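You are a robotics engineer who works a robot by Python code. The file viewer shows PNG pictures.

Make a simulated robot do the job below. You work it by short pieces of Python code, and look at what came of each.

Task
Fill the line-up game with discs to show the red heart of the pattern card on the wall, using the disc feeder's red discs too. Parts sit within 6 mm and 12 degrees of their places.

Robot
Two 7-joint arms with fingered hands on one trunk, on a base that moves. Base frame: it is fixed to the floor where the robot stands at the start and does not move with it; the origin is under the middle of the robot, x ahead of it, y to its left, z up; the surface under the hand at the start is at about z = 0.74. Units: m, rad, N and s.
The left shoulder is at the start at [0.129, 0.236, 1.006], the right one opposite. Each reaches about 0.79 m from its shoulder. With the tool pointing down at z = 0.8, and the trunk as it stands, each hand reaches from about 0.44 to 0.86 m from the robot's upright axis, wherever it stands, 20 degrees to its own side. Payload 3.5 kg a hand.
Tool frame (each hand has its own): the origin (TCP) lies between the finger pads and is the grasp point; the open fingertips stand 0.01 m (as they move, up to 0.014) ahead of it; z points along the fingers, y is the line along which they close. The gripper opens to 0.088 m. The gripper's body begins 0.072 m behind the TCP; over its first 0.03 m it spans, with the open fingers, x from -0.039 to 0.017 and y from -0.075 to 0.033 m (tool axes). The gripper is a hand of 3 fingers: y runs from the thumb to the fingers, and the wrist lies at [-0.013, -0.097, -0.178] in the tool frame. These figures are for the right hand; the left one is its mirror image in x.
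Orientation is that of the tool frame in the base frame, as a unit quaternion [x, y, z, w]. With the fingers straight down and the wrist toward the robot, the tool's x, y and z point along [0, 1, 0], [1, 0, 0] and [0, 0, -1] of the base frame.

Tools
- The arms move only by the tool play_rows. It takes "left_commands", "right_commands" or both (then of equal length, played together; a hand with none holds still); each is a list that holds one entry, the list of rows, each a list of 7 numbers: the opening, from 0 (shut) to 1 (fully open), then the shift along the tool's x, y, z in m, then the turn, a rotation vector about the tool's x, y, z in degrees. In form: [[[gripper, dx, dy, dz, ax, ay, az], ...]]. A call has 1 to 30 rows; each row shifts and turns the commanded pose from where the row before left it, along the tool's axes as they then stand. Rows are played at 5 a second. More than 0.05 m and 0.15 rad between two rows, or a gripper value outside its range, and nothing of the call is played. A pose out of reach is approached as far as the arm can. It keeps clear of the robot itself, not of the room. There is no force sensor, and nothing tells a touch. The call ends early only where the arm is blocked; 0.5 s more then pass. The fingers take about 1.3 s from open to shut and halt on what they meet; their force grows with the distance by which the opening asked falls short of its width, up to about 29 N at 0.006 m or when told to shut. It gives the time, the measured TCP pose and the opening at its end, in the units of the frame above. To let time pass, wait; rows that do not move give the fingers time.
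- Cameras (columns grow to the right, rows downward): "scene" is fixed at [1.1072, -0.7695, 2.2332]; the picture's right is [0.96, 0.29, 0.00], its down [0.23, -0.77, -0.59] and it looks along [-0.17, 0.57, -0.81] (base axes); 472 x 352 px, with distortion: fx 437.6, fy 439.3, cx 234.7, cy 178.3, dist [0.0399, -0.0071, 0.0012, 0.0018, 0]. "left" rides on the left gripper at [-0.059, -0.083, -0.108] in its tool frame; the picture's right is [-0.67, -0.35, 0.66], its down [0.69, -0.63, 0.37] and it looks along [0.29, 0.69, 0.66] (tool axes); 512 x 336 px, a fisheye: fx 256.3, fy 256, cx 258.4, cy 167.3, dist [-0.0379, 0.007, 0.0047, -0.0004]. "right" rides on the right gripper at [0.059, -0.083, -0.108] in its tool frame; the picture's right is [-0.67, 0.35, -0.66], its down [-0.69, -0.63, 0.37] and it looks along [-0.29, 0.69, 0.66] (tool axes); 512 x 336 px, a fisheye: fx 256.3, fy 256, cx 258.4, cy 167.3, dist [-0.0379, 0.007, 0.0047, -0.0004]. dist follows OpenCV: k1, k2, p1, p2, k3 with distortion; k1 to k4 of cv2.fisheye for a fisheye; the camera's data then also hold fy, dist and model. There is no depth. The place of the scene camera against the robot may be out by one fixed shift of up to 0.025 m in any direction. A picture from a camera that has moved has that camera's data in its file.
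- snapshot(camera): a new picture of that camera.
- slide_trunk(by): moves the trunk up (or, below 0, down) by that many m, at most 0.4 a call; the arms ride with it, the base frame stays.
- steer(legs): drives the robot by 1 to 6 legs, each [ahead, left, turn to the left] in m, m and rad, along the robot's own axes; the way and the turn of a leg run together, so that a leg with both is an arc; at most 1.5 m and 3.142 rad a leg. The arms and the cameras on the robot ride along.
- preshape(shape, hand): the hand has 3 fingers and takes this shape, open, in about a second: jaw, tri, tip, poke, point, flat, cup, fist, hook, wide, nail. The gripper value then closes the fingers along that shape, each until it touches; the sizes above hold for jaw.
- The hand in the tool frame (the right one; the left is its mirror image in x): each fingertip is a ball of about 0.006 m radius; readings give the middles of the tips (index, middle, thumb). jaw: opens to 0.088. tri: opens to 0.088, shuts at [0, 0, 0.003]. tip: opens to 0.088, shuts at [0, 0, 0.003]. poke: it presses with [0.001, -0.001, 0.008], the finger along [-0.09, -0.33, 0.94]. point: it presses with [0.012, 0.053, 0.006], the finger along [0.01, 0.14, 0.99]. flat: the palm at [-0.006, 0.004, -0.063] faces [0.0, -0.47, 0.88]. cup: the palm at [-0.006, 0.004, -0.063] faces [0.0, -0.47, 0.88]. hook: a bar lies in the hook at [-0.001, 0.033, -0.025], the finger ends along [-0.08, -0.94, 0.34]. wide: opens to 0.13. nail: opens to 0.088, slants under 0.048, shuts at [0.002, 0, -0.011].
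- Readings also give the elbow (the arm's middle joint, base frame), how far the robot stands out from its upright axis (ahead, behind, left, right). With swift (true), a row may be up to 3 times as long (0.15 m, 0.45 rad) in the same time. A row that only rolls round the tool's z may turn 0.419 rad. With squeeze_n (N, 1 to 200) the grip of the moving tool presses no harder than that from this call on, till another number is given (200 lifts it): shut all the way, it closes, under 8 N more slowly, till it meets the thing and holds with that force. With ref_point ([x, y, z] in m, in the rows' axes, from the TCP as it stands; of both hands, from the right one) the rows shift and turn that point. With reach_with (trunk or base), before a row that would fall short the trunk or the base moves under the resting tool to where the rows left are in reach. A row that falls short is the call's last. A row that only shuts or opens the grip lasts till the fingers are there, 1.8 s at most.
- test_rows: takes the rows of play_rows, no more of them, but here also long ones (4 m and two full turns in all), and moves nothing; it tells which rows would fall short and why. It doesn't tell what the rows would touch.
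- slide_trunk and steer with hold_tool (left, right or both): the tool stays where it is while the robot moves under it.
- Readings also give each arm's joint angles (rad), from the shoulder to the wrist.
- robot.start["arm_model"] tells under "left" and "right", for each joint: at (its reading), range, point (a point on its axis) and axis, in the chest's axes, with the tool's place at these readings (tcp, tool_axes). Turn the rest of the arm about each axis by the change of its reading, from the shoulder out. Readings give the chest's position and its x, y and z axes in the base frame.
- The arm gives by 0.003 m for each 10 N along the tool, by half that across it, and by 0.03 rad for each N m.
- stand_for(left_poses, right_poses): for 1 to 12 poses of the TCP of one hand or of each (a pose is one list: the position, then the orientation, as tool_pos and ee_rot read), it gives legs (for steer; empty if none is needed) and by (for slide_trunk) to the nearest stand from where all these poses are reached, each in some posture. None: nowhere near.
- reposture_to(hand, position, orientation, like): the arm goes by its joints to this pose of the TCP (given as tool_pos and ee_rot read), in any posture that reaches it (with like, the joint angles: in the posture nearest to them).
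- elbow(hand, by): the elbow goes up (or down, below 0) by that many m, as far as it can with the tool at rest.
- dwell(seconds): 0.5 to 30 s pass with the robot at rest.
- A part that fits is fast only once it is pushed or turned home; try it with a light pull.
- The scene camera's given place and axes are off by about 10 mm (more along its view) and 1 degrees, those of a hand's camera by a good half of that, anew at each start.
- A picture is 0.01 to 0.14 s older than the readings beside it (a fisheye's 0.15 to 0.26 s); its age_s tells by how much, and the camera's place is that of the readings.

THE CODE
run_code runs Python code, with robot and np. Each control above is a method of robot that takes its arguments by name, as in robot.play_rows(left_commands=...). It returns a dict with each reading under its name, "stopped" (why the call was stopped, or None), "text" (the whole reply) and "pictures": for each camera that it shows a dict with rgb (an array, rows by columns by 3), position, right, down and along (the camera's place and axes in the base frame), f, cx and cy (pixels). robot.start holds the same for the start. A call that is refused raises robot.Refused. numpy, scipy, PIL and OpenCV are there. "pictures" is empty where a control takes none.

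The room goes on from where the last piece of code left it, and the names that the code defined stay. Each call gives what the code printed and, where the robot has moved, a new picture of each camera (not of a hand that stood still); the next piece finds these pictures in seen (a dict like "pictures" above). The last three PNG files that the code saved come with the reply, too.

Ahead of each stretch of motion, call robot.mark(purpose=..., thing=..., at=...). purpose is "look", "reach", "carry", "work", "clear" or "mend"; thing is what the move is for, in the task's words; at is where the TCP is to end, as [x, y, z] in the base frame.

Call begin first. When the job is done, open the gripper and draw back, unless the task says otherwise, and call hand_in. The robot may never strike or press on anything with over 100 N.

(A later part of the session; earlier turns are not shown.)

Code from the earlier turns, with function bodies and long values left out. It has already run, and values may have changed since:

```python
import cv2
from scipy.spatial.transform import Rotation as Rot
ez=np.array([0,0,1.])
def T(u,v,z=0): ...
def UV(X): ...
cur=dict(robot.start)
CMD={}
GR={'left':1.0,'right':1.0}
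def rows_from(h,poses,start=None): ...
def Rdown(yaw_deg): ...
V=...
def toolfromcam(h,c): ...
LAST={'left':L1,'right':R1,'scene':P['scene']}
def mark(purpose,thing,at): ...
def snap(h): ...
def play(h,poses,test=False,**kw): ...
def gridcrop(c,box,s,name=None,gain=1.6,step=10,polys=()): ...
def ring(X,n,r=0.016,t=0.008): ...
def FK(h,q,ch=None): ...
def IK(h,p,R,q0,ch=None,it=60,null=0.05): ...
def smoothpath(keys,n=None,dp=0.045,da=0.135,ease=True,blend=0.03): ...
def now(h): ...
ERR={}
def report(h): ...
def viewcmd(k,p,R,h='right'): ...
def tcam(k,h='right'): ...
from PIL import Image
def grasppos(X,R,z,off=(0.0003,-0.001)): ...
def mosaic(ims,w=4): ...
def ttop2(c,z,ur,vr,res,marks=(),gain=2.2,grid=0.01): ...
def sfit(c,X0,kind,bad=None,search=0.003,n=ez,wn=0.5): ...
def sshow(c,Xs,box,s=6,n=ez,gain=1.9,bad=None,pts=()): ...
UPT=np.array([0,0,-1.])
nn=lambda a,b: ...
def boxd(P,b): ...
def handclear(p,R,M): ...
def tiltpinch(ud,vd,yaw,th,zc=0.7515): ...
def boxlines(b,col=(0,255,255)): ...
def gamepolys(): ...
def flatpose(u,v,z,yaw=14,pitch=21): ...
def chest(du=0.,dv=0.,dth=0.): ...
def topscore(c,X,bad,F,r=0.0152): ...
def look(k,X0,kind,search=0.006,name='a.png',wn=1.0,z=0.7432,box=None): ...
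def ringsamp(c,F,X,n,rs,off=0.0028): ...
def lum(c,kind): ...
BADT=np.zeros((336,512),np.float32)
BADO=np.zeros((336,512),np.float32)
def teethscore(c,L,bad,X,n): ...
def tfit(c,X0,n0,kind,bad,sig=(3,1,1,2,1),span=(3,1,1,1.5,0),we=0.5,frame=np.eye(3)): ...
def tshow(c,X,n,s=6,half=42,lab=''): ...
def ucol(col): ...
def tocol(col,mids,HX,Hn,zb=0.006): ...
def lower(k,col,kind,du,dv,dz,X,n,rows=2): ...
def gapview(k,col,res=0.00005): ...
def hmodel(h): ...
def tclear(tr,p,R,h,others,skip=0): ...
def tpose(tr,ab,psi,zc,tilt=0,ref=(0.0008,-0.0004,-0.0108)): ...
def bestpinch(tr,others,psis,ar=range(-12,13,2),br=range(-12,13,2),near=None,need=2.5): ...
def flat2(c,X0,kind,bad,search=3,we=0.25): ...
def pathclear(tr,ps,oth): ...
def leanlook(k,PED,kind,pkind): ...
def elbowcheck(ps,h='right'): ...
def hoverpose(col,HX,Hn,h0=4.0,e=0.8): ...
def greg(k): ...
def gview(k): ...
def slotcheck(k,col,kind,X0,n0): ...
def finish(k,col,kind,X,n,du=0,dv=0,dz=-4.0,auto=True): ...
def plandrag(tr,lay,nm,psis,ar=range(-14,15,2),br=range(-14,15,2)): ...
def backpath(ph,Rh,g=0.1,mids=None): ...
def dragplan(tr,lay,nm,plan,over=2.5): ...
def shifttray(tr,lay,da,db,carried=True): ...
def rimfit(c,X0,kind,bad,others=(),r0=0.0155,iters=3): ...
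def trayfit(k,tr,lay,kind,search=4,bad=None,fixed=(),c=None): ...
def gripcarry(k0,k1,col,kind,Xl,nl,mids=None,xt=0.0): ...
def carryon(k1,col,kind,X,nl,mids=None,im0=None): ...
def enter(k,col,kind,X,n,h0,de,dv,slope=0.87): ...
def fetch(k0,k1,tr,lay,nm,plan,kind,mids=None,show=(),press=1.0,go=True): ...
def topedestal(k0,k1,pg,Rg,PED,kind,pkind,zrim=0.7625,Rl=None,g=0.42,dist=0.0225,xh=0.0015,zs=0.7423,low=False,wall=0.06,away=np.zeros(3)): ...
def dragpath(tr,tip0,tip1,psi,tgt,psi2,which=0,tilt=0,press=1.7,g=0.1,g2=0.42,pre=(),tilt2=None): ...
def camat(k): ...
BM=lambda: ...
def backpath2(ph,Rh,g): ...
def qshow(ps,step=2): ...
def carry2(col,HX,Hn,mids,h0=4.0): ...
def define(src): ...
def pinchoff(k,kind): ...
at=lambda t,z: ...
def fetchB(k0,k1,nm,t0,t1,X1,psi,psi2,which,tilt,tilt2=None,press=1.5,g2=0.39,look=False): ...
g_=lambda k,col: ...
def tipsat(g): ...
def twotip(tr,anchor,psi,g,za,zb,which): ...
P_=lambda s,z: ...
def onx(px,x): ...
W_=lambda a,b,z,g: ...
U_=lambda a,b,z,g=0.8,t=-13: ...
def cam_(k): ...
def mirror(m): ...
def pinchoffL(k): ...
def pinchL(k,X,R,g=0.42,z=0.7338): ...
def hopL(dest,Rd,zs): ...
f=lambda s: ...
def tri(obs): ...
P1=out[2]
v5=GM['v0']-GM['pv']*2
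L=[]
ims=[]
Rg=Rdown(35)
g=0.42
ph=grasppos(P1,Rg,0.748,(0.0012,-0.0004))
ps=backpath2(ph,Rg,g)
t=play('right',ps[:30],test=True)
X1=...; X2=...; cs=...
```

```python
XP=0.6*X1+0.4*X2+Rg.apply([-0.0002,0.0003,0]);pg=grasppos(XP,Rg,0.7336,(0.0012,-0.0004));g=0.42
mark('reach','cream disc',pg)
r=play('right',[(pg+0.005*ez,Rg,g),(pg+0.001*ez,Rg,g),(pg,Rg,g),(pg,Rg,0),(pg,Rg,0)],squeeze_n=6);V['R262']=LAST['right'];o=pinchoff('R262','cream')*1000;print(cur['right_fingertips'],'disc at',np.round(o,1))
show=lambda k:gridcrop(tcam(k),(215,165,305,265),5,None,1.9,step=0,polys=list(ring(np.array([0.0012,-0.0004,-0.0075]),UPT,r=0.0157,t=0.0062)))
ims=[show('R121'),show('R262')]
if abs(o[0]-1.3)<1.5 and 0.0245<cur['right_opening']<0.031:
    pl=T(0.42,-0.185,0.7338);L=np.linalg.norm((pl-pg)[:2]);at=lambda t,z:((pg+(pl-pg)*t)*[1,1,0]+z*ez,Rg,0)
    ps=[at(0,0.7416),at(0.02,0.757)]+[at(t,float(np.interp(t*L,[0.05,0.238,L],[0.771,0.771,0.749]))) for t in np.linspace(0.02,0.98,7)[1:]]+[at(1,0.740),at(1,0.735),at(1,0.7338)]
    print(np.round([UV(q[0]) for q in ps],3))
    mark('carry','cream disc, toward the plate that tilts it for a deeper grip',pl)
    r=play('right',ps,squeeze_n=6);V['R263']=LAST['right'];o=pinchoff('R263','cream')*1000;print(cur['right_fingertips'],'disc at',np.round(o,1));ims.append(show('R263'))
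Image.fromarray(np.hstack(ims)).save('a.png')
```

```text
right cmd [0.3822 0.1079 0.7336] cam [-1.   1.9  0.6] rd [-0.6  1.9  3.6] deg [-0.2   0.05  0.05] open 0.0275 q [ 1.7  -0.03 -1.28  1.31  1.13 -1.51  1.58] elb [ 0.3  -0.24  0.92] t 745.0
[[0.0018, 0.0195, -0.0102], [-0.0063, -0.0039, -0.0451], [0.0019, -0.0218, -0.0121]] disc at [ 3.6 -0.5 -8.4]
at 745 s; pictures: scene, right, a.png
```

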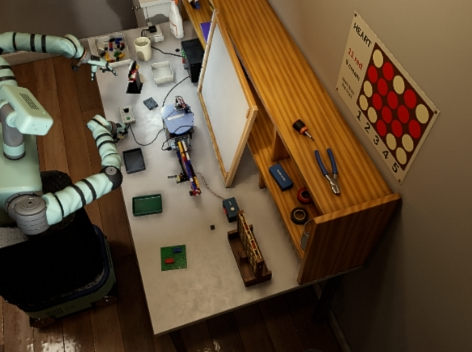

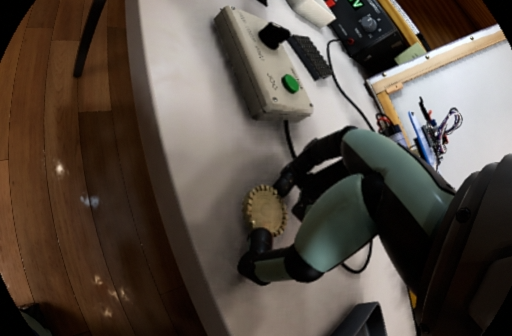

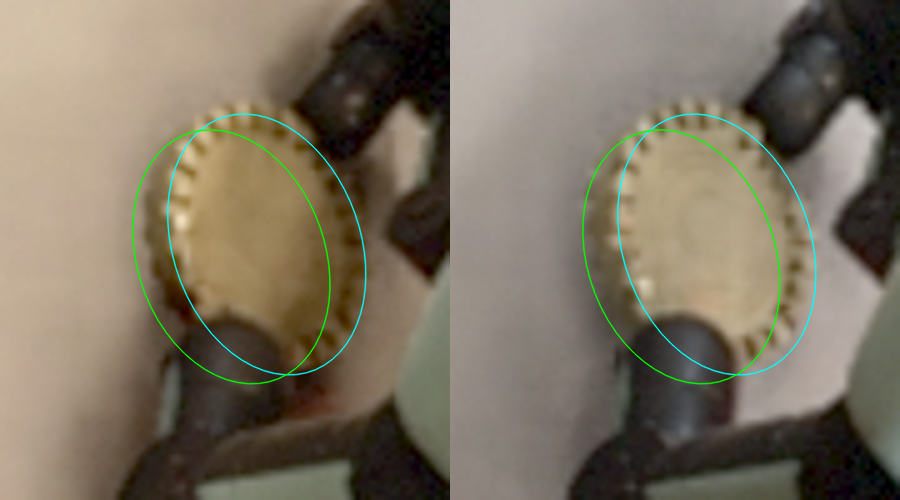

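```python
for k,kind in [('R121','cream'),('R256','red'),('R240','red'),('R262','cream')]:
    tc=tcam(k);X,n,sc=tfit(tc,np.array([0.0012,-0.0005,-0.008]),np.array([0,0,-1.]),kind,BADT,sig=(4,0.3,2,1,1),span=(3,0,1,1,0));print(k,np.round(pinchoff(k,kind)*1000,1),np.round(X*1000,1),np.round(n,2),round(sc,2))
Image.fromarray(np.hstack([show(k) for k in ['R121','R240','R256','R262']])).save('a.png')
```

```text
R121 [ 2.1 -0.5 -8.8] [ 2.  -0.4 -7.9] [ 0. -0. -1.] 0.48
R256 [  2.   -0.5 -10.9] [ 0.5 -0.3 -8.9] [-0.03  0.01 -1.  ] 0.37
R240 [ 3.3 -0.5 -8.1] [ 3.  -0.3 -8.5] [-0.02 -0.01 -1.  ] 0.39
R262 [ 3.6 -0.5 -8.4] [ 2.5 -0.4 -7.2] [-0.05 -0.02 -1.  ] 0.46
at 745 s; pictures: a.png
```

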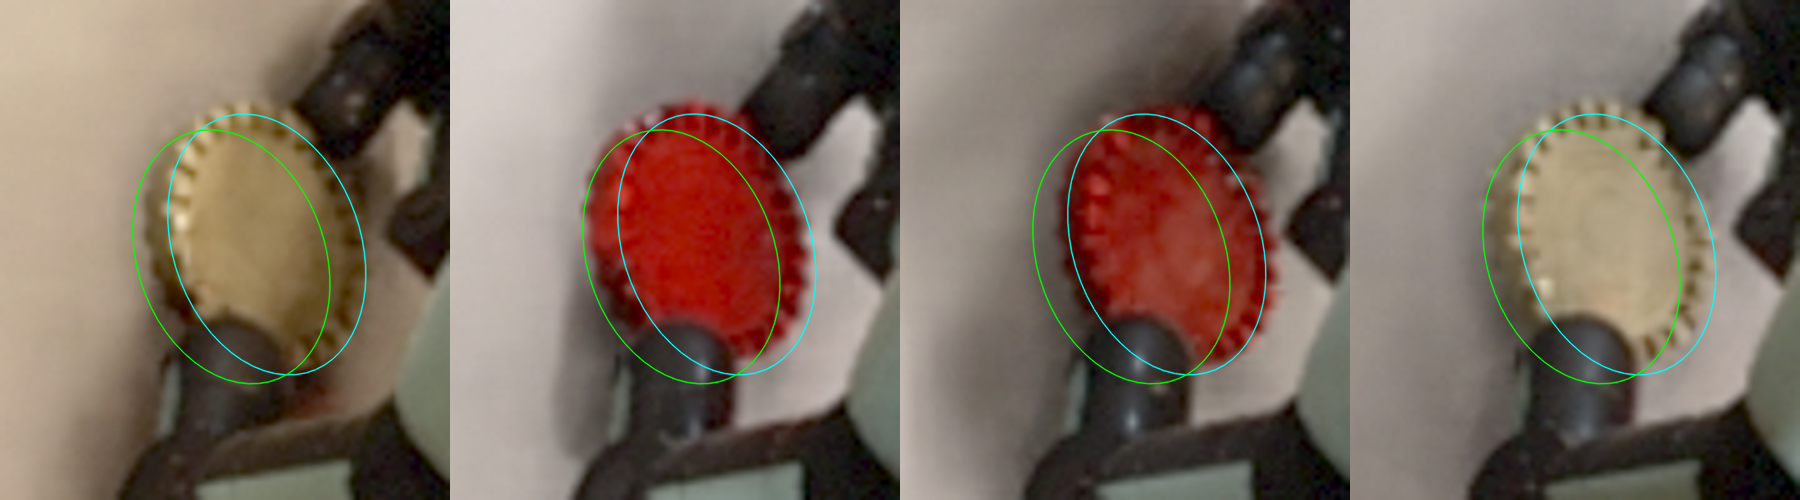

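```python
p,R=CMD['right'];pg=p+R.apply([0.0012,0,0])-0.0006*ez;mark('mend','cream disc, centre the pinch',pg)
r=play('right',[(p,R,0.40),(0.5*(p+pg)+0.0035*ez,R,0.40),(pg+0.003*ez,R,0.40),(pg,R,0.40),(pg,R,0),(pg,R,0)],squeeze_n=6);V['R263']=LAST['right'];o=pinchoff('R263','cream')*1000;f=np.array(cur['right_fingertips']);print(cur['right_fingertips'],'disc at',np.round(o,1))
ims=[show('R121'),show('R263')]
if -1.0<o[0]-1000*f[[0,2],0].mean()<1.4 and 0.0245<cur['right_opening']<0.031:
    pl=T(0.42,-0.185,0.7336);L=np.linalg.norm((pl-pg)[:2]);at=lambda t,z:((pg+(pl-pg)*t)*[1,1,0]+z*ez,Rg,0)
    ps=[at(0,0.7412),at(0.02,0.757)]+[at(t,float(np.interp(t*L,[0.05,0.243,L],[0.771,0.771,0.749]))) for t in np.linspace(0.02,0.97,7)[1:]]+[at(1,0.740),at(1,0.735),at(1,0.7336)]
    print(np.round([UV(q[0]) for q in ps],3))
    mark('carry','cream disc, toward the plate that tilts it for a deeper grip',pl)
    r=play('right',ps,squeeze_n=6);V['R264']=LAST['right'];o=pinchoff('R264','cream')*1000;print(cur['right_fingertips'],'disc at',np.round(o,1));ims.append(show('R264'))
Image.fromarray(np.hstack(ims)).save('a.png')
```

```text
right cmd [0.3815 0.1088 0.733 ] cam [-1.5  1.2  2. ] rd [-0.4  0.9  1.3] deg [-0.11  0.04  0.09] open 0.028 q [ 1.7  -0.03 -1.28  1.31  1.12 -1.52  1.59] elb [ 0.3  -0.24  0.92] t 748.0
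[[0.0011, 0.0185, -0.0106], [-0.0069, -0.0033, -0.0461], [0.0008, -0.0207, -0.0115]] disc at [ 3.  -0.5 -9.3]
at 748 s; pictures: scene, a.png
```

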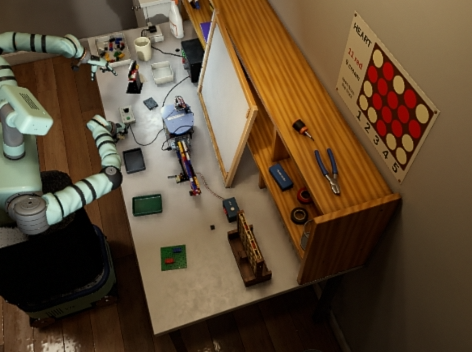

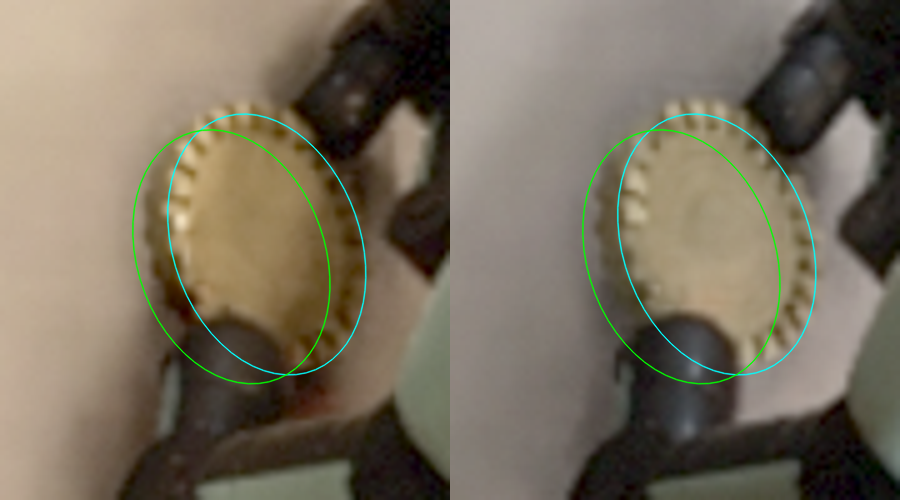

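```python
pg=CMD['right'][0];pl=T(0.42,-0.185,0.7334);L=np.linalg.norm((pl-pg)[:2]);at=lambda t,z:((pg+(pl-pg)*t)*[1,1,0]+z*ez,Rg,0)
ps=[at(0,0.741),at(0.02,0.757)]+[at(t,float(np.interp(t*L,[0.05,0.243,L],[0.771,0.771,0.752]))) for t in np.linspace(0.02,0.965,7)[1:]]+[at(1,0.741),at(1,0.735),at(1,0.7334)]
print(np.round([UV(q[0]) for q in ps],3),max(np.linalg.norm(a[0]-b[0]) for a,b in zip(ps[:-1],ps[1:])))
mark('carry','cream disc, toward the plate that tilts it for a deeper grip',pl)
r=play('right',ps,squeeze_n=6);V['R264']=LAST['right'];o=pinchoff('R264','cream')*1000;print(cur['right_fingertips'],'disc at',np.round(o,1))
Image.fromarray(np.hstack([show('R263'),show('R264')])).save('a.png')
```

```text
[[ 0.382  0.109  0.741]
 [ 0.382  0.103  0.757]
 [ 0.388  0.057  0.771]
 [ 0.394  0.01   0.771]
 [ 0.4   -0.036  0.771]
 [ 0.407 -0.082  0.771]
 [ 0.413 -0.128  0.771]
 [ 0.419 -0.175  0.756]
 [ 0.42  -0.185  0.741]
 [ 0.42  -0.185  0.735]
 [ 0.42  -0.185  0.733]] 0.04912011656387815
right cmd [ 0.42   -0.185   0.7334] cam [-3.1  1.1  2.4] rd [-0.6  1.1  4.9] deg [-0.1   0.2   0.14] open 0.0277 q [ 1.36  0.9  -1.15  2.12  1.16 -1.41  1.37] elb [ 0.29 -0.53  0.92] t 750.6
[[0.0022, 0.0204, -0.0104], [-0.007, -0.0019, -0.0493], [0.0011, -0.0196, -0.0128]] disc at [ 4.1 -0.5 -7.9]
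at 751 s; pictures: scene, right, a.png
```

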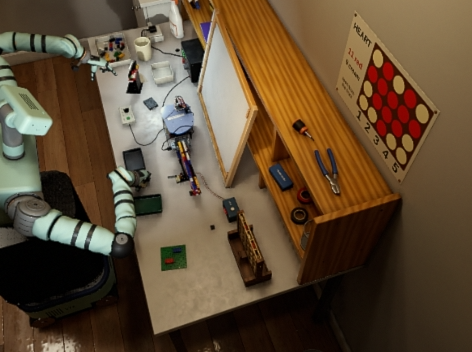

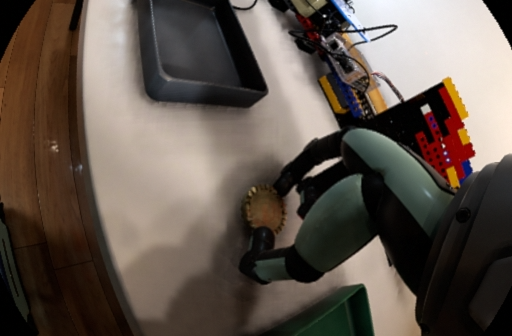

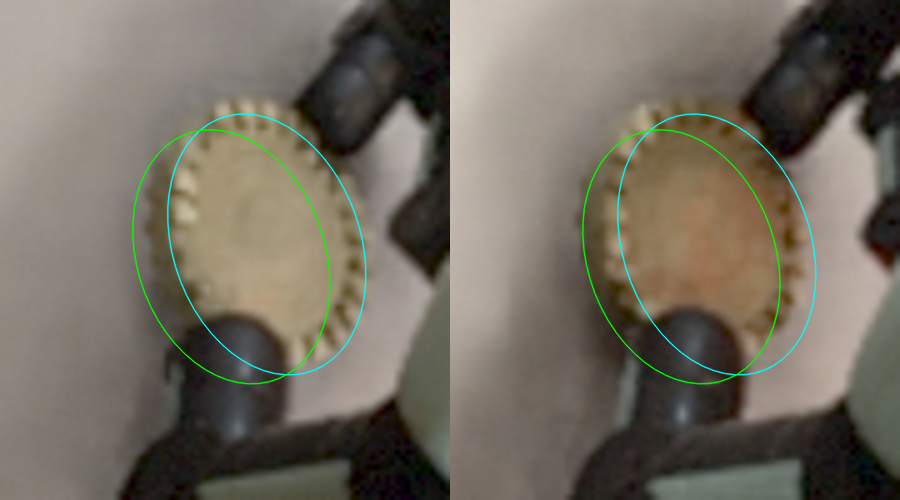

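```python
p,R=CMD['right'];p2=p+R.apply([0.001,0,0])+T(-0.001,0,0.0046);mark('reach','cream disc, fresh pinch',p2)
r=play('right',[(p+0.002*ez,R,0.41),(p2,R,0.41),(p2,R,0.41)],squeeze_n=6);V['R265']=LAST['right']
c=viewcmd('R265',*CMD['right']);X0=p2+R.apply([0.0012,-0.0004,0]);X0[2]=0.7432
X1=sfit(c,X0,'creamT',BADO>0,search=0.004);X2=rimfit(c,X1,'cream',BADO);X3,n3,sc=tfit(c,X1,ez,'cream',BADO,sig=(4,4,0.2,0.3,0.3),span=(2,2,0,0,0))
print([np.round(R.inv().apply(x-p2)*1000,1) for x in (X1,X2,X3)],sc)
Image.fromarray(sshow(c,[X1],(195,155,315,265),6)).save('a.png')
```

```text
right cmd [ 0.4184 -0.1842  0.738 ] cam [-0.8  0.9  1. ] rd [-0.9  2.4  1.3] deg [-0.07  0.03 -0.01] open 0.036 q [ 1.37  0.9  -1.15  2.13  1.16 -1.42  1.38] elb [ 0.29 -0.53  0.92] t 751.7
[array([ 2.3,  0.7, -5.2]), array([ 2.7,  0.4, -5.2]), array([ 2.8, -1.5, -5.1])] 0.4444093541856933
at 752 s; pictures: scene, right, a.png
```

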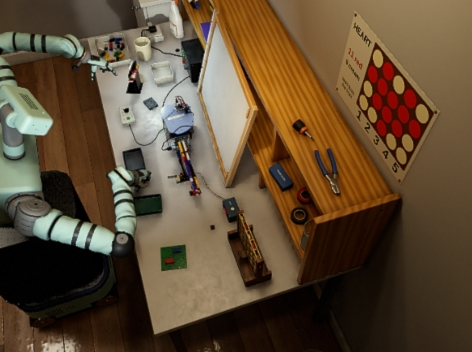

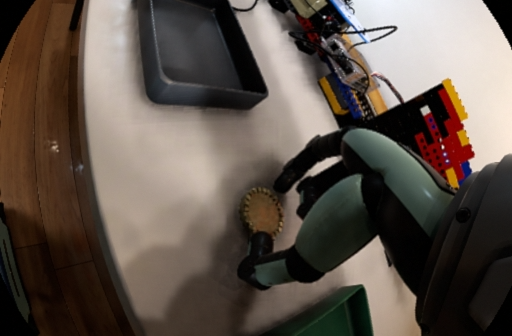

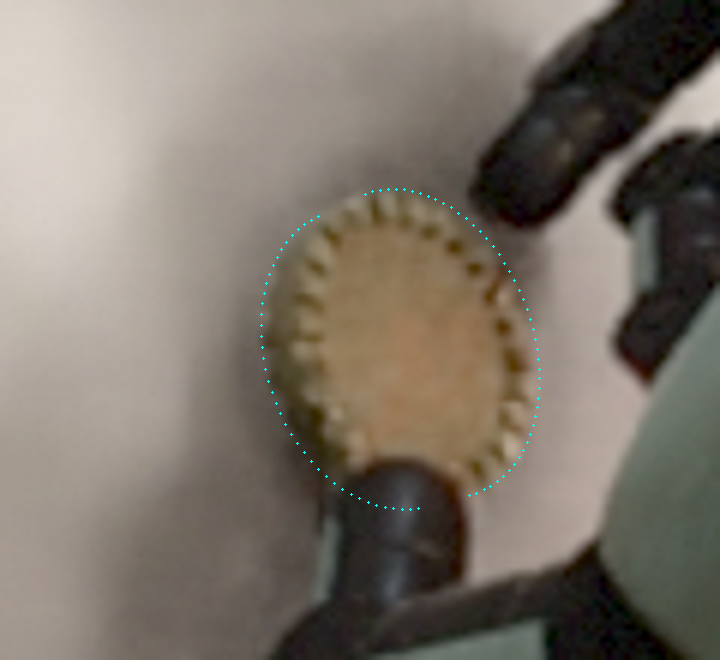

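```python
p,R=CMD['right'];CMD['right']=(p+T(-0.0008,0.0003,0.0008),R);ERR['right']=[];p,R=CMD['right']
pg=p+R.apply([0.0014,0.0005,0]);pg[2]=0.7338;mark('reach','cream disc, fresh pinch',pg)
r=play('right',[(pg+0.0035*ez,R,0.41),(pg,R,0.41),(pg,R,0),(pg,R,0)],squeeze_n=6);V['R266']=LAST['right'];o=pinchoff('R266','cream')*1000;print(cur['right_fingertips'],'disc at',np.round(o,1))
X,n,sc=tfit(tcam('R266'),np.array([0.0012,-0.0005,-0.008]),np.array([0,0,-1.]),'cream',BADT,sig=(4,0.3,2,1,1),span=(3,0,1,1,0));print(np.round(X*1000,1),np.round(n,2))
Image.fromarray(np.hstack([show('R121'),show('R263'),show('R266')])).save('a.png')
corner=T(0.4936,-0.604,0);pl=corner-Rg.apply([0.0075,0,0]);pl[2]=0.741
keys=[(pg*[1,1,0]+0.762*ez,Rg,0),(T(0.428,-0.225,0.772),Rg,0),(T(0.468,-0.355,0.772),Rg,0),(T(0.532,-0.48,0.750),Rg,0),(T(0.530,-0.555,0.7475),Rg,0),(pl*[1,1,0]+0.7465*ez,Rg,0)]
ps=[(pg*[1,1,0]+0.7418*ez,Rg,0),keys[0]]+smoothpath(keys,dp=0.0495,blend=0.02,ease=False)+[(pl+0.0015*ez,Rg,0),(pl,Rg,0)]
print(len(ps));print(np.round([UV(q[0]) for q in ps],3));elbowcheck(ps);print(play('right',ps,test=True)[:80])
```

```text
right cmd [ 0.4172 -0.1824  0.7338] cam [-0.8  0.2  0.3] rd [0.6 1.4 2. ] deg [-0.03  0.04 -0.01] open 0.0275 q [ 1.36  0.9  -1.15  2.12  1.14 -1.41  1.38] elb [ 0.29 -0.53  0.92] t 753.7
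[[0.0009, 0.0193, -0.0106], [-0.0073, -0.0032, -0.0454], [0.0012, -0.021, -0.0121]] disc at [ 1.6 -0.5 -9.8]
[ 0.7 -0.3 -8.2] [-0.03  0.02 -1.  ]
14
[[ 0.417 -0.182  0.742]
 [ 0.417 -0.182  0.762]
 [ 0.429 -0.226  0.771]
 [ 0.442 -0.27   0.772]
 [ 0.455 -0.314  0.772]
 [ 0.47  -0.358  0.771]
 [ 0.49  -0.398  0.764]
 [ 0.511 -0.439  0.757]
 [ 0.529 -0.48   0.751]
 [ 0.531 -0.526  0.748]
 [ 0.521 -0.57   0.747]
 [ 0.498 -0.61   0.746]
 [ 0.498 -0.61   0.742]
 [ 0.498 -0.61   0.741]]
arm axis to table 0.179 at row 13 [ 0.15 -0.66  0.99] end elbow [ 0.15 -0.66  0.99] miss 0.0000 joint room 0.36
every row is in reach
right fingertips at the last pose, as now bent (base frame
at 754 s; pictures: scene, right, a.png
```

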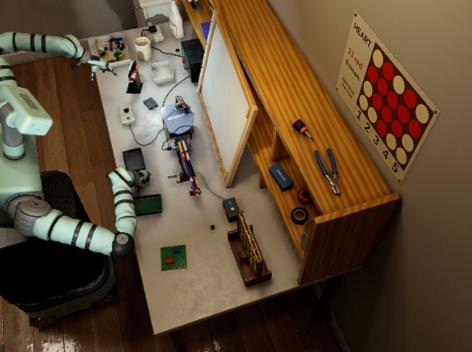

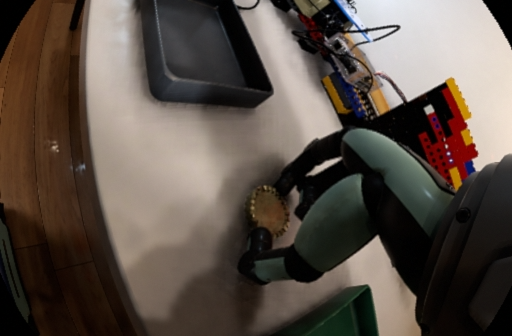

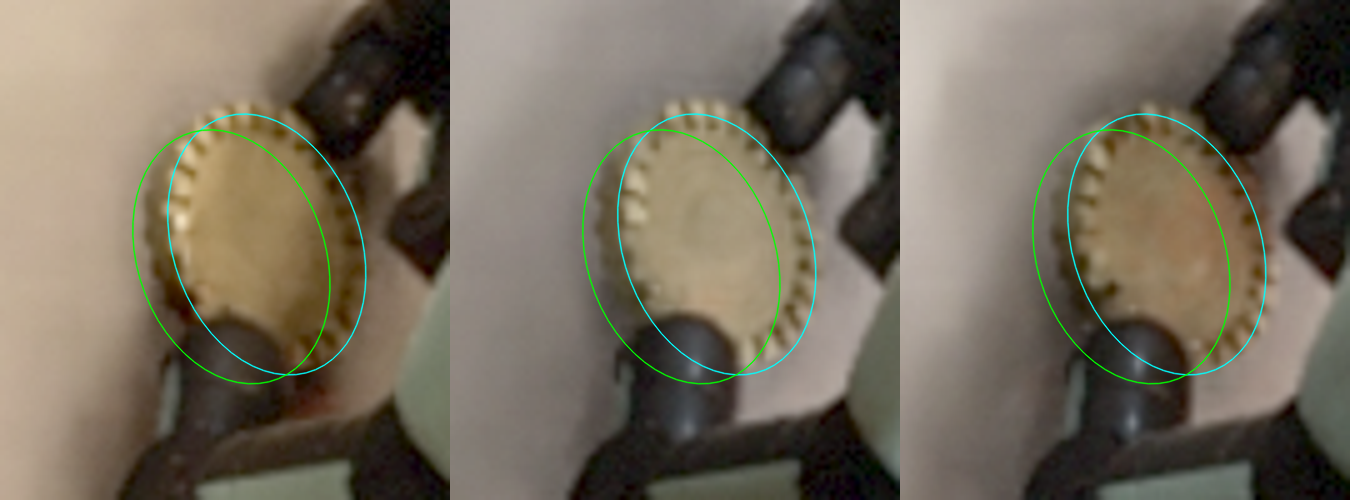

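```python
pl=corner-Rg.apply([0.0065,0,0]);pl[2]=0.7412;keys[-1]=(pl*[1,1,0]+0.7468*ez,Rg,0)
p2=pl+Rg.apply([0.001,0,0]);p2[2]=0.7356
ps=[(pg*[1,1,0]+0.7418*ez,Rg,0),keys[0]]+smoothpath(keys,dp=0.0495,blend=0.02,ease=False)+[(pl+0.003*ez,Rg,0),(pl,Rg,0),(pl,Rg,0.46),(p2+0.001*ez,Rg,0.46),(p2,Rg,0.46),(p2,Rg,0.46)]
mark('carry','cream disc, onto the plate corner for a deeper grip',pl)
r=play('right',ps,squeeze_n=6);V['R267']=LAST['right'];print(cur['right_fingertips'])
for k in ['R122','R267']:
    X,n,sc=tfit(tcam(k),np.array([0.002,-0.0003,-0.0105]),nn(0.19,0),'cream',BADO,sig=(4,4,0.5,1,1),span=(3,2,0,0,0));print(k,np.round(X*1000,1),np.round(n,2),round(sc,2))
Xl,nl=X,n
Image.fromarray(np.hstack([gridcrop(tcam('R122'),(190,150,310,270),5,None,1.9,step=0),gridcrop(tcam('R267'),(190,150,310,270),5,None,1.9,step=0,polys=list(ring(X,n,r=0.0157,t=0.0062)))])).save('a.png')
Image.fromarray(ttop2(camat('R267'),0.743,(0.37,0.56),(-0.66,-0.46),0.00025,gain=1.7)).save('b.png')
```

```text
right cmd [ 0.4968 -0.6085  0.7356] cam [-1.3  1.  -2.1] rd [ 0.3  1.7 -0.5] deg [ 0.05  0.03 -0.02] open 0.0407 q [ 0.88  1.55 -0.78  1.39  2.32 -0.91 -0.53] elb [ 0.14 -0.67  0.99] t 759.4
[[0.0001, 0.0269, -0.0103], [-0.0069, -0.0033, -0.04], [0.0016, -0.0273, -0.0112]]
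R122 [  3.   -1.1 -10.1] [ 0.18 -0.01  0.98] 0.46
R267 [  1.9  -1.7 -10.1] [ 0.18 -0.    0.98] 0.49
at 759 s; pictures: scene, right, a.png, b.png
```

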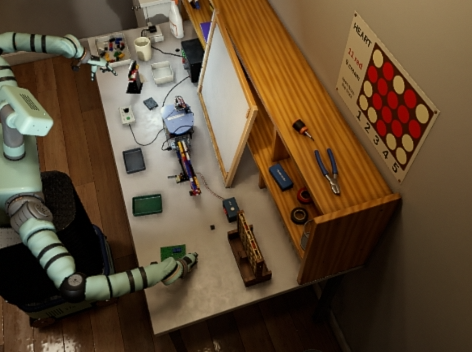

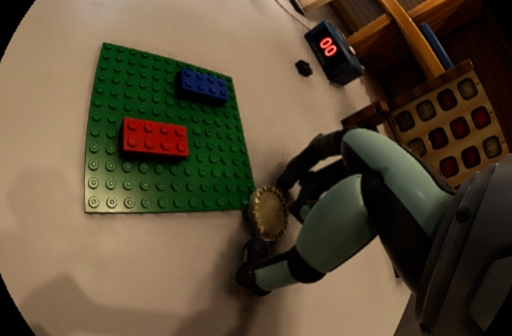

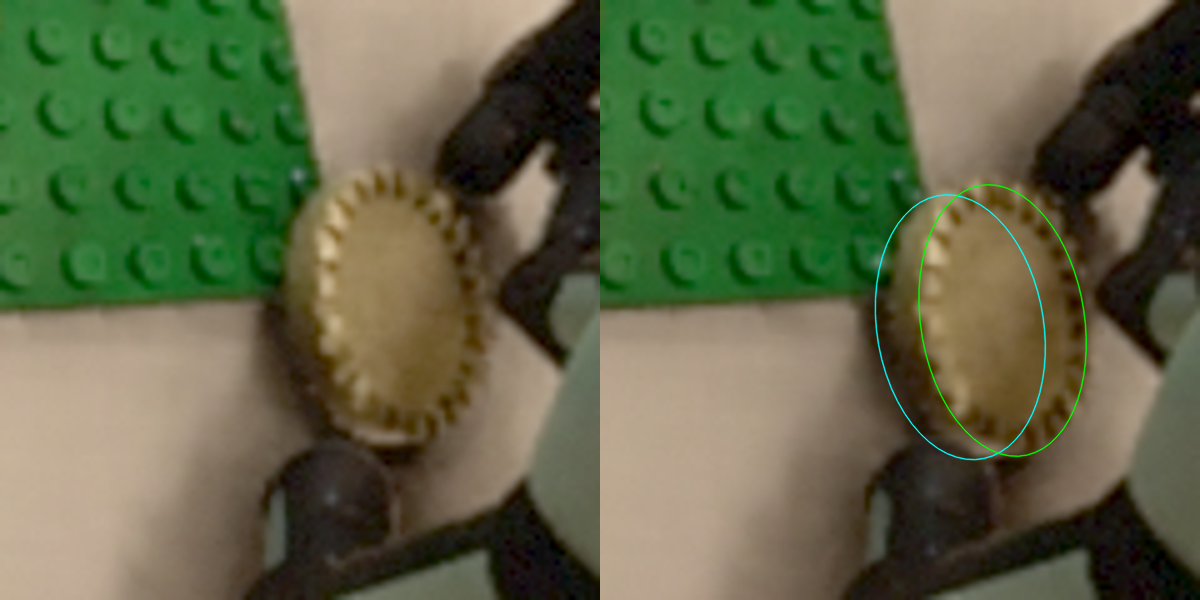

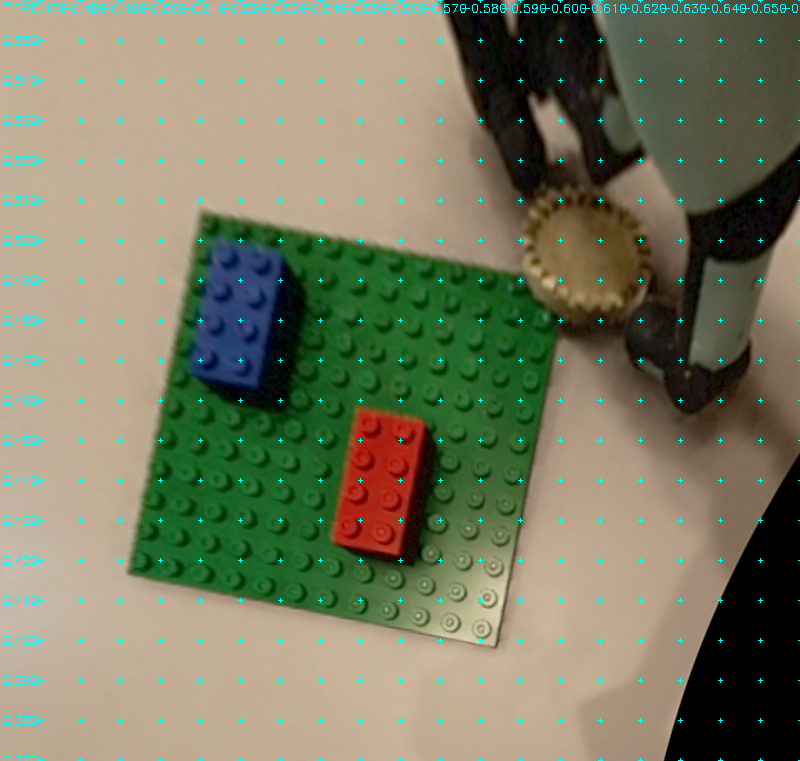

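```python
HX=np.array([-0.0003,-0.0002,-0.0095]);Hn=nn(0.17,-0.02);p0=CMD['right'][0]
def simq(ps):
    q=np.array(cur['right_joint angles']);Q=[]
    for p,R,_ in ps: q,e,a,pts=IK('right',p,R,q,None,it=10,null=0.0);Q.append(np.r_[q,UV(pts[3]),UV(pts[5])])
    return np.array(Q)
cands={'a':[(p0*[1,1,0]+0.775*ez,0.0),(T(0.505,-0.625,0.83),0.25),(T(0.54,-0.665,0.90),0.6),(T(0.63,v5+0.01,0.965),0.92)],
       'b':[(p0*[1,1,0]+0.775*ez,0.0),(T(0.52,-0.61,0.84),0.25),(T(0.57,-0.64,0.92),0.65),(T(0.64,v5+0.01,0.965),0.95)]}
for nme,m in cands.items():
    ps,p1,R1=carry2(5,HX,Hn,m,h0=5.5);print(nme,len(ps));elbowcheck(ps);print(play('right',ps[:30],test=True)[:250]);print(np.round(simq(ps)[::2],2))
```

```text
a 23
arm axis to table 0.195 at row 0 [ 0.14 -0.67  1.  ] end elbow [ 0.26 -0.58  0.93] miss 0.0240 joint room 0.02
every row is in reach
right fingertips at the last pose, as now bent (base frame): [[1.01, -0.188, 0.944], [0.969, -0.181, 0.942], [0.98, -0.144, 0.945]]
[[ 0.91  1.57 -0.77  1.39  2.33 -0.96 -0.5   0.14 -0.67  1.    0.42 -0.67
   0.94]
 [ 0.8   1.69 -0.7   1.45  2.5  -0.78 -0.49  0.12 -0.67  1.02  0.4  -0.69
   0.96]
 [ 0.63  1.77 -0.61  1.51  2.72 -0.55 -0.56  0.1  -0.67  1.04  0.38 -0.7
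   0.96]
 [ 0.3   1.78 -0.28  1.54  2.84 -0.36 -0.57  0.08 -0.68  1.04  0.36 -0.7
   0.96]
 [ 0.09  1.74 -0.04  1.57  2.84 -0.15 -0.49  0.07 -0.68  1.03  0.35 -0.7
   0.95]
 [ 0.02  1.73  0.04  1.62  2.84  0.09 -0.42  0.07 -0.68  1.03  0.35 -0.69
   0.95]
 [ 0.29  1.76 -0.23  1.64  2.84  0.34 -0.31  0.08 -0.68  1.03  0.36 -0.67
   0.96]
 [ 0.81  1.74 -0.71  1.61  2.84  0.58 -0.31  0.11 -0.67  1.04  0.39 -0.65
   0.96]
 [ 1.15  1.64 -0.96  1.52  2.84  0.81 -0.35  0.15 -0.66  1.03  0.43 -0.63
   0.98]
 [ 1.27  1.25 -0.75  1.08  2.84  0.9  -0.58  0.23 -0.61  0.97  0.52 -0.62
   0.98]
 [ 1.25  1.06 -0.49  0.88  2.84  0.81 -0.7   0.26 -0.58  0.94  0.54 -0.62
   0.96]
 [ 1.25  1.03 -0.44  0.86  2.84  0.79 -0.72  0.26 -0.58  0.93  0.55 -0.62
   0.96]]
b 23
arm axis to table 0.195 at row 0 [ 0.14 -0.67  1.  ] end elbow [ 0.26 -0.58  0.93] miss 0.0241 joint room 0.02
every row is in reach
right fingertips at the last pose, as now bent (base frame): [[1.01, -0.189, 0.944], [0.969, -0.182, 0.942], [0.98, -0.145, 0.945]]
[[ 0.91  1.57 -0.77  1.39  2.33 -0.96 -0.5   0.14 -0.67  1.    0.42 -0.67
   0.94]
 [ 0.84  1.67 -0.71  1.45  2.46 -0.79 -0.44  0.13 -0.67  1.02  0.41 -0.69
   0.96]
 [ 0.74  1.75 -0.66  1.51  2.58 -0.55 -0.42  0.11 -0.67  1.04  0.39 -0.69
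   0.97]
 [ 0.63  1.79 -0.59  1.56  2.72 -0.31 -0.44  0.1  -0.67  1.05  0.38 -0.69
   0.97]
 [ 0.51  1.8  -0.47  1.61  2.84 -0.07 -0.46  0.09 -0.67  1.05  0.37 -0.68
   0.96]
 [ 0.52  1.81 -0.48  1.67  2.84  0.19 -0.38  0.09 -0.67  1.05  0.37 -0.66
   0.96]
 [ 0.76  1.8  -0.7   1.7   2.84  0.45 -0.35  0.1  -0.67  1.05  0.38 -0.64
   0.97]
 [ 1.05  1.72 -0.94  1.63  2.84  0.66 -0.33  0.13 -0.67  1.04  0.4  -0.63
   0.97]
 [ 1.27  1.63 -1.1   1.52  2.84  0.86 -0.31  0.16 -0.66  1.03  0.44 -0.62
   0.98]
 [ 1.32  1.28 -0.87  1.09  2.84  0.9  -0.5   0.23 -0.61  0.98  0.52 -0.61
   0.98]
 [ 1.26  1.07 -0.54  0.89  2.84  0.81 -0.67  0.26 -0.58  0.94  0.54 -0.62
   0.96]
 [ 1.25  1.03 -0.45  0.86  2.84  0.79 -0.72  0.26 -0.58  0.93  0.55 -0.62
   0.96]]
at 762 s; pictures: scene
```

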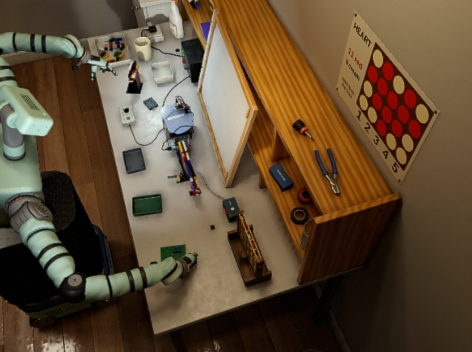

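```python
tr=robot.test_rows(right_commands=[rows_from('right',ps)]);print([k for k in tr if k!='pictures'],tr['text'])
q0=np.array(cur['right_joint angles']);q1=np.array([1.23,0.92,-0.12,0.87,0.13,-0.87,2.47])
for t in np.linspace(0,1,11):
    q=q0+(q1-q0)*t;pp,RR,pts,axs=FK('right',q,None);print(round(t,1),np.round(UV(pp),3),'z',np.round(UV(RR[:,2]),2),'y',np.round(UV(RR[:,1]),2),'elb',np.round(UV(pts[3]),2))
print(np.round(UV(R1.apply([0,0,1])),2),np.round(UV(R1.apply([0,1,0])),2),np.degrees((Rg.inv()*R1).magnitude()))
```

```text
['stopped', 'text', 'every row is in reach', 'right fingertips at the last pose, as now bent (base frame)'] every row is in reach
right fingertips at the last pose, as now bent (base frame): [[1.01, -0.189, 0.944], [0.969, -0.182, 0.942], [0.98, -0.145, 0.945]]
0.0 [ 0.494 -0.607  0.739] z [ 0.  0. -1.] y [0.82 0.57 0.  ] elb [ 0.14 -0.67  0.99]
0.1 [ 0.527 -0.615  0.752] z [ 0.02  0.01 -1.  ] y [0.92 0.4  0.02] elb [ 0.16 -0.66  0.98]
0.2 [ 0.559 -0.623  0.769] z [ 0.06  0.04 -1.  ] y [0.98 0.19 0.07] elb [ 0.17 -0.65  0.97]
0.3 [ 0.591 -0.633  0.788] z [ 0.14  0.08 -0.99] y [ 0.99 -0.04  0.14] elb [ 0.18 -0.64  0.96]
0.4 [ 0.621 -0.644  0.811] z [ 0.25  0.12 -0.96] y [ 0.94 -0.27  0.21] elb [ 0.2  -0.64  0.95]
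0.5 [ 0.648 -0.656  0.835] z [ 0.38  0.15 -0.91] y [ 0.83 -0.49  0.26] elb [ 0.21 -0.63  0.94]
0.6 [ 0.672 -0.669  0.859] z [ 0.52  0.16 -0.84] y [ 0.67 -0.68  0.29] elb [ 0.22 -0.61  0.93]
0.7 [ 0.69  -0.683  0.884] z [ 0.67  0.15 -0.73] y [ 0.49 -0.83  0.28] elb [ 0.24 -0.6   0.93]
0.8 [ 0.704 -0.697  0.908] z [ 0.8   0.11 -0.59] y [ 0.3  -0.93  0.22] elb [ 0.25 -0.59  0.92]
0.9 [ 0.714 -0.709  0.929] z [ 0.9   0.05 -0.43] y [ 0.12 -0.98  0.13] elb [ 0.26 -0.57  0.92]
1.0 [ 0.719 -0.719  0.948] z [ 0.96 -0.03 -0.26] y [-0.03 -1.    0.01] elb [ 0.27 -0.56  0.92]
[ 0.99 -0.02 -0.17] [-0.02 -1.    0.  ] 139.40934218872937
at 764 s; pictures: scene
```

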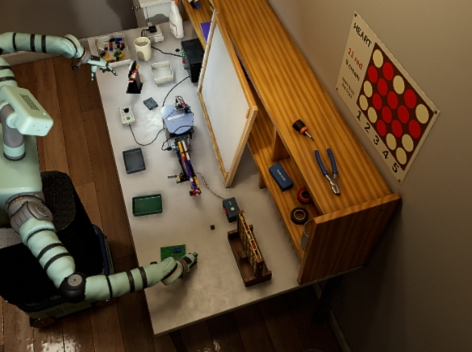

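```python
def carry3(col,HX,Hn,h0=5.5):
    p1,R1=hoverpose(col,HX,Hn,h0);p0,R0,_=now('right');dg=T(-0.9,0,1.)
    qa=np.array(cur['right_joint angles']);qb=IK('right',p1,R1,q1,None,it=20,null=0.0)[0]
    Rq=lambda t:Rot.from_matrix(FK('right',qa+(qb-qa)*t,None)[1])
    keys=[(p0,R0,0),(p0*[1,1,0]+0.765*ez,R0,0),(T(0.53,-0.625,0.80),Rq(0.2),0),(T(0.565,-0.645,0.84),Rq(0.4),0),(T(0.595,-0.67,0.885),Rq(0.6),0),(T(0.625,-0.695,0.93),Rq(0.78),0),(T(0.66,-0.712,0.962),Rq(0.92),0),(p1+0.028*dg,R1,0),(p1+0.009*dg,R1,0)]
    return smoothpath(keys,blend=0.04,da=0.14)+[(p1+0.003*dg,R1,0),(p1,R1,0),(p1,R1,0)],p1,R1
ps,p1,R1=carry3(5,HX,Hn);print(len(ps));elbowcheck(ps);print(play('right',ps[:30],test=True)[:60]);np.set_printoptions(linewidth=200,suppress=True);print(np.round(np.c_[simq(ps)[:,:10],[UV(q[0]) for q in ps]],2))
```

```text
24
arm axis to table 0.194 at row 0 [ 0.14 -0.67  1.  ] end elbow [ 0.26 -0.58  0.94] miss 0.0000 joint room 0.08
every row is in reach
right fingertips at the last pose, as 
[[ 0.91  1.57 -0.77  1.39  2.33 -0.95 -0.49  0.14 -0.67  1.    0.5  -0.61  0.76]
 [ 0.94  1.61 -0.8   1.42  2.26 -0.88 -0.34  0.14 -0.67  1.01  0.51 -0.61  0.78]
 [ 0.98  1.63 -0.83  1.44  2.15 -0.81 -0.16  0.14 -0.67  1.02  0.52 -0.62  0.79]
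 [ 1.02  1.65 -0.87  1.46  2.03 -0.75  0.03  0.14 -0.67  1.02  0.53 -0.62  0.8 ]
 [ 1.05  1.66 -0.9   1.48  1.92 -0.7   0.23  0.14 -0.67  1.03  0.54 -0.63  0.81]
 [ 1.07  1.68 -0.92  1.49  1.79 -0.65  0.43  0.14 -0.67  1.03  0.55 -0.63  0.82]
 [ 1.1   1.68 -0.94  1.51  1.64 -0.62  0.67  0.14 -0.66  1.03  0.55 -0.64  0.83]
 [ 1.11  1.69 -0.94  1.52  1.48 -0.61  0.92  0.14 -0.66  1.04  0.56 -0.64  0.84]
 [ 1.11  1.69 -0.93  1.53  1.34 -0.6   1.16  0.14 -0.66  1.04  0.57 -0.65  0.85]
 [ 1.09  1.69 -0.91  1.54  1.2  -0.6   1.4   0.14 -0.67  1.04  0.58 -0.66  0.86]
 [ 1.08  1.68 -0.88  1.54  1.07 -0.63  1.63  0.14 -0.67  1.03  0.59 -0.66  0.87]
 [ 1.06  1.67 -0.84  1.54  0.96 -0.68  1.85  0.14 -0.66  1.03  0.59 -0.67  0.88]
 [ 1.04  1.65 -0.8   1.53  0.87 -0.72  2.04  0.14 -0.66  1.03  0.6  -0.68  0.89]
 [ 1.03  1.62 -0.76  1.51  0.79 -0.76  2.21  0.15 -0.66  1.02  0.61 -0.68  0.91]
 [ 1.02  1.59 -0.71  1.49  0.72 -0.82  2.36  0.15 -0.66  1.01  0.62 -0.69  0.92]
 [ 1.02  1.54 -0.67  1.46  0.67 -0.87  2.5   0.16 -0.66  1.    0.63 -0.7   0.93]
 [ 1.04  1.48 -0.63  1.41  0.6  -0.91  2.62  0.17 -0.65  0.99  0.64 -0.7   0.94]
 [ 1.06  1.41 -0.6   1.35  0.53 -0.94  2.73  0.19 -0.65  0.98  0.65 -0.71  0.95]
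 [ 1.11  1.32 -0.57  1.25  0.44 -0.96  2.82  0.21 -0.63  0.96  0.67 -0.71  0.96]
 [ 1.2   1.18 -0.56  1.06  0.3  -0.91  2.9   0.24 -0.61  0.95  0.7  -0.72  0.96]
 [ 1.25  1.11 -0.58  0.94  0.21 -0.84  2.92  0.25 -0.59  0.95  0.71 -0.72  0.95]
 [ 1.27  1.09 -0.59  0.89  0.19 -0.81  2.92  0.26 -0.58  0.95  0.72 -0.72  0.95]
 [ 1.28  1.08 -0.6   0.86  0.17 -0.79  2.93  0.26 -0.58  0.94  0.72 -0.72  0.94]
 [ 1.28  1.08 -0.6   0.86  0.17 -0.79  2.93  0.26 -0.58  0.94  0.72 -0.72  0.94]]
at 766 s; pictures: scene
```

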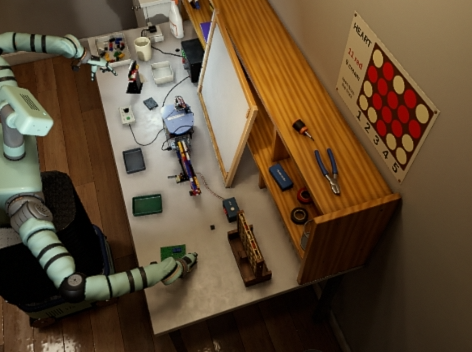

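```python
p,R=CMD['right'];p=p+R.apply([0.0009,-0.001,0]);mark('reach','cream disc, deeper grip',p)
r=play('right',[(p+0.001*ez,R,GR['right']),(p,R,GR['right']),(p,R,0),(p,R,0)],squeeze_n=6);V['R268']=LAST['right'];tc=tcam('R268')
X,n,sc=tfit(tc,np.array([0.0003,-0.0005,-0.0100]),nl,'cream',BADT,sig=(5,3,0.7,0.8,0.8),span=(3,1,0,0,0));f=np.array(cur['right_fingertips']);off=X[0]-f[[0,2],0].mean()
print('gripped',np.round(X*1000,1),np.round(n,2),cur['right_fingertips'],'off %.1f'%(off*1000))
X_,n_,_=tfit(tcam('R123'),np.array([0.0003,-0.0005,-0.0100]),nl,'cream',BADT,sig=(5,3,0.7,0.8,0.8),span=(3,1,0,0,0));print('earlier',np.round(X_*1000,1),np.round(n_,2))
im0=cv2.resize(tshow(tc,X,n,4),(336,336));ims=[cv2.resize(tshow(tcam('R123'),X,n,4),(336,336)),im0]
if 0.0245<cur['right_opening']<0.031 and -0.0026<off<0.0004:
    HX=np.array([X[0]-0.0008,-0.0002,-0.0095]);Hn=nn(nl[0]-0.01,nl[1]-0.02)
    ps,p1,R1=carry3(5,HX,Hn,h0=6.0);mark('carry','cream disc to column 5',p1)
    r=play('right',ps,squeeze_n=4.5);V['R269']=LAST['right'];X,n,bot,tip,im=slotcheck('R269',5,'cream',HX,Hn);print('lands at %.1f'%(bot[0]+0.9*bot[2]));out2=(X,n,bot,tip);ims.append(im)
Image.fromarray(np.hstack(ims)).save('a.png')
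```

```text
right cmd [ 0.4954 -0.6083  0.7356] cam [-0.   1.1 -0.9] rd [-0.4  1.6  0.1] deg [ 0.    0.01 -0.05] open 0.026 q [ 0.87  1.56 -0.78  1.4   2.32 -0.91 -0.53] elb [ 0.14 -0.66  0.99] t 767.5
gripped [-1.2  0.1 -9.8] [ 0.18 -0.04  0.98] [[0.0021, 0.019, -0.0094], [-0.0073, -0.0033, -0.0456], [0.0024, -0.0194, -0.0112]] off -3.5
earlier [-0.2 -0.7 -9.6] [0.19 0.   0.98]
at 768 s; pictures: scene, right, a.png
```

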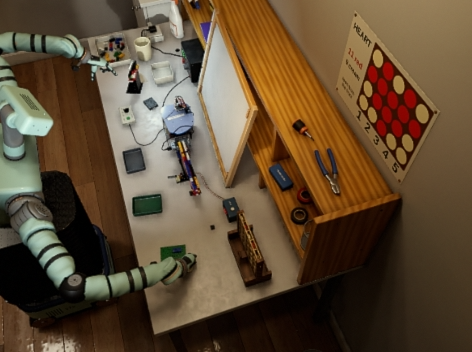

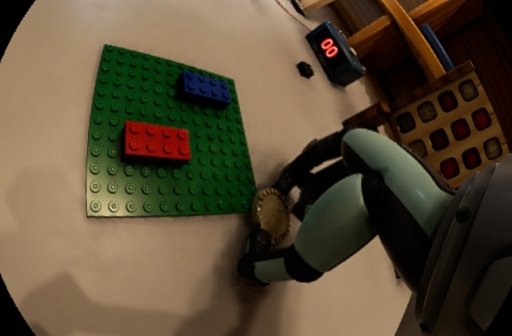

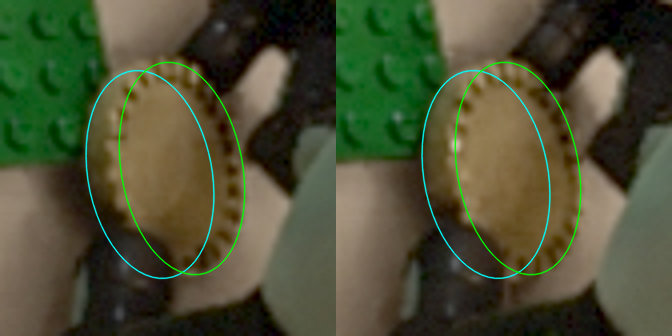

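```python
p,R=CMD['right'];p2=p+R.apply([-0.0016,0.0003,0]);mark('mend','cream disc, centre the grip',p2)
r=play('right',[(p,R,0.42),(0.5*(p+p2)+0.0012*ez,R,0.42),(p2+0.0008*ez,R,0.42),(p2,R,0.42),(p2,R,0),(p2,R,0)],squeeze_n=6);V['R270']=LAST['right'];tc=tcam('R270')
X,n,sc=tfit(tc,np.array([0.0003,-0.0005,-0.0100]),nl,'cream',BADT,sig=(5,3,0.7,0.8,0.8),span=(3,1,0,0,0));f=np.array(cur['right_fingertips']);off=X[0]-f[[0,2],0].mean()
print('gripped',np.round(X*1000,1),np.round(n,2),cur['right_fingertips'],'off %.1f'%(off*1000))
im0=cv2.resize(tshow(tc,X,n,4),(336,336));ims=[cv2.resize(tshow(tcam('R123'),X,n,4),(336,336)),im0]
if 0.0245<cur['right_opening']<0.031 and -0.0005<X[0]<0.0018 and off>-0.0028:
    HX=np.array([X[0]-0.0008,-0.0002,-0.0095]);Hn=nn(nl[0]-0.01,nl[1]-0.02)
    ps,p1,R1=carry3(5,HX,Hn,h0=6.0);mark('carry','cream disc to column 5',p1)
    r=play('right',ps,squeeze_n=4.5);V['R271']=LAST['right'];X,n,bot,tip,im=slotcheck('R271',5,'cream',HX,Hn);print('lands at %.1f'%(bot[0]+0.9*bot[2]));out2=(X,n,bot,tip);ims.append(im)
Image.fromarray(np.hstack(ims)).save('a.png')
```

```text
right cmd [ 0.4966 -0.6095  0.7356] cam [-1.2  0.2 -1.3] rd [-1.3  2.5  0.4] deg [-0.03  0.08  0.01] open 0.0265 q [ 0.88  1.55 -0.77  1.39  2.32 -0.91 -0.54] elb [ 0.14 -0.66  0.99] t 770.5
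gripped [ 0.6 -0.  -9.5] [ 0.18 -0.01  0.98] [[0.0023, 0.0201, -0.0099], [-0.0073, -0.0033, -0.0456], [0.0011, -0.0217, -0.0113]] off -1.1
right cmd [ 0.7225 -0.7167  0.943 ] cam [ 0.8  0.3 -1.6] rd [1.1 1.4 1.5] deg [-0.    0.25  0.09] open 0.0271 q [ 1.2   0.98 -0.28  0.89  0.07 -0.8   2.72] elb [ 0.26 -0.57  0.92] t 775.8
R271 disc [  1.    1.1 -10.4] [ 0.14 -0.03  0.99] tips [[0.9, 18.9, -10.4], [1.1, -21.7, -11.3]] | vs slot: bottom [-6.2  2.   5.4] tips [-6.   4.5 21.2] n [ 1.    0.   -0.04] tcp-cmd [ 0.5  2.5 -1.6] 29 [-0.4  2.8 -1.4]
lands at -1.3
at 776 s; pictures: scene, right, a.png
```

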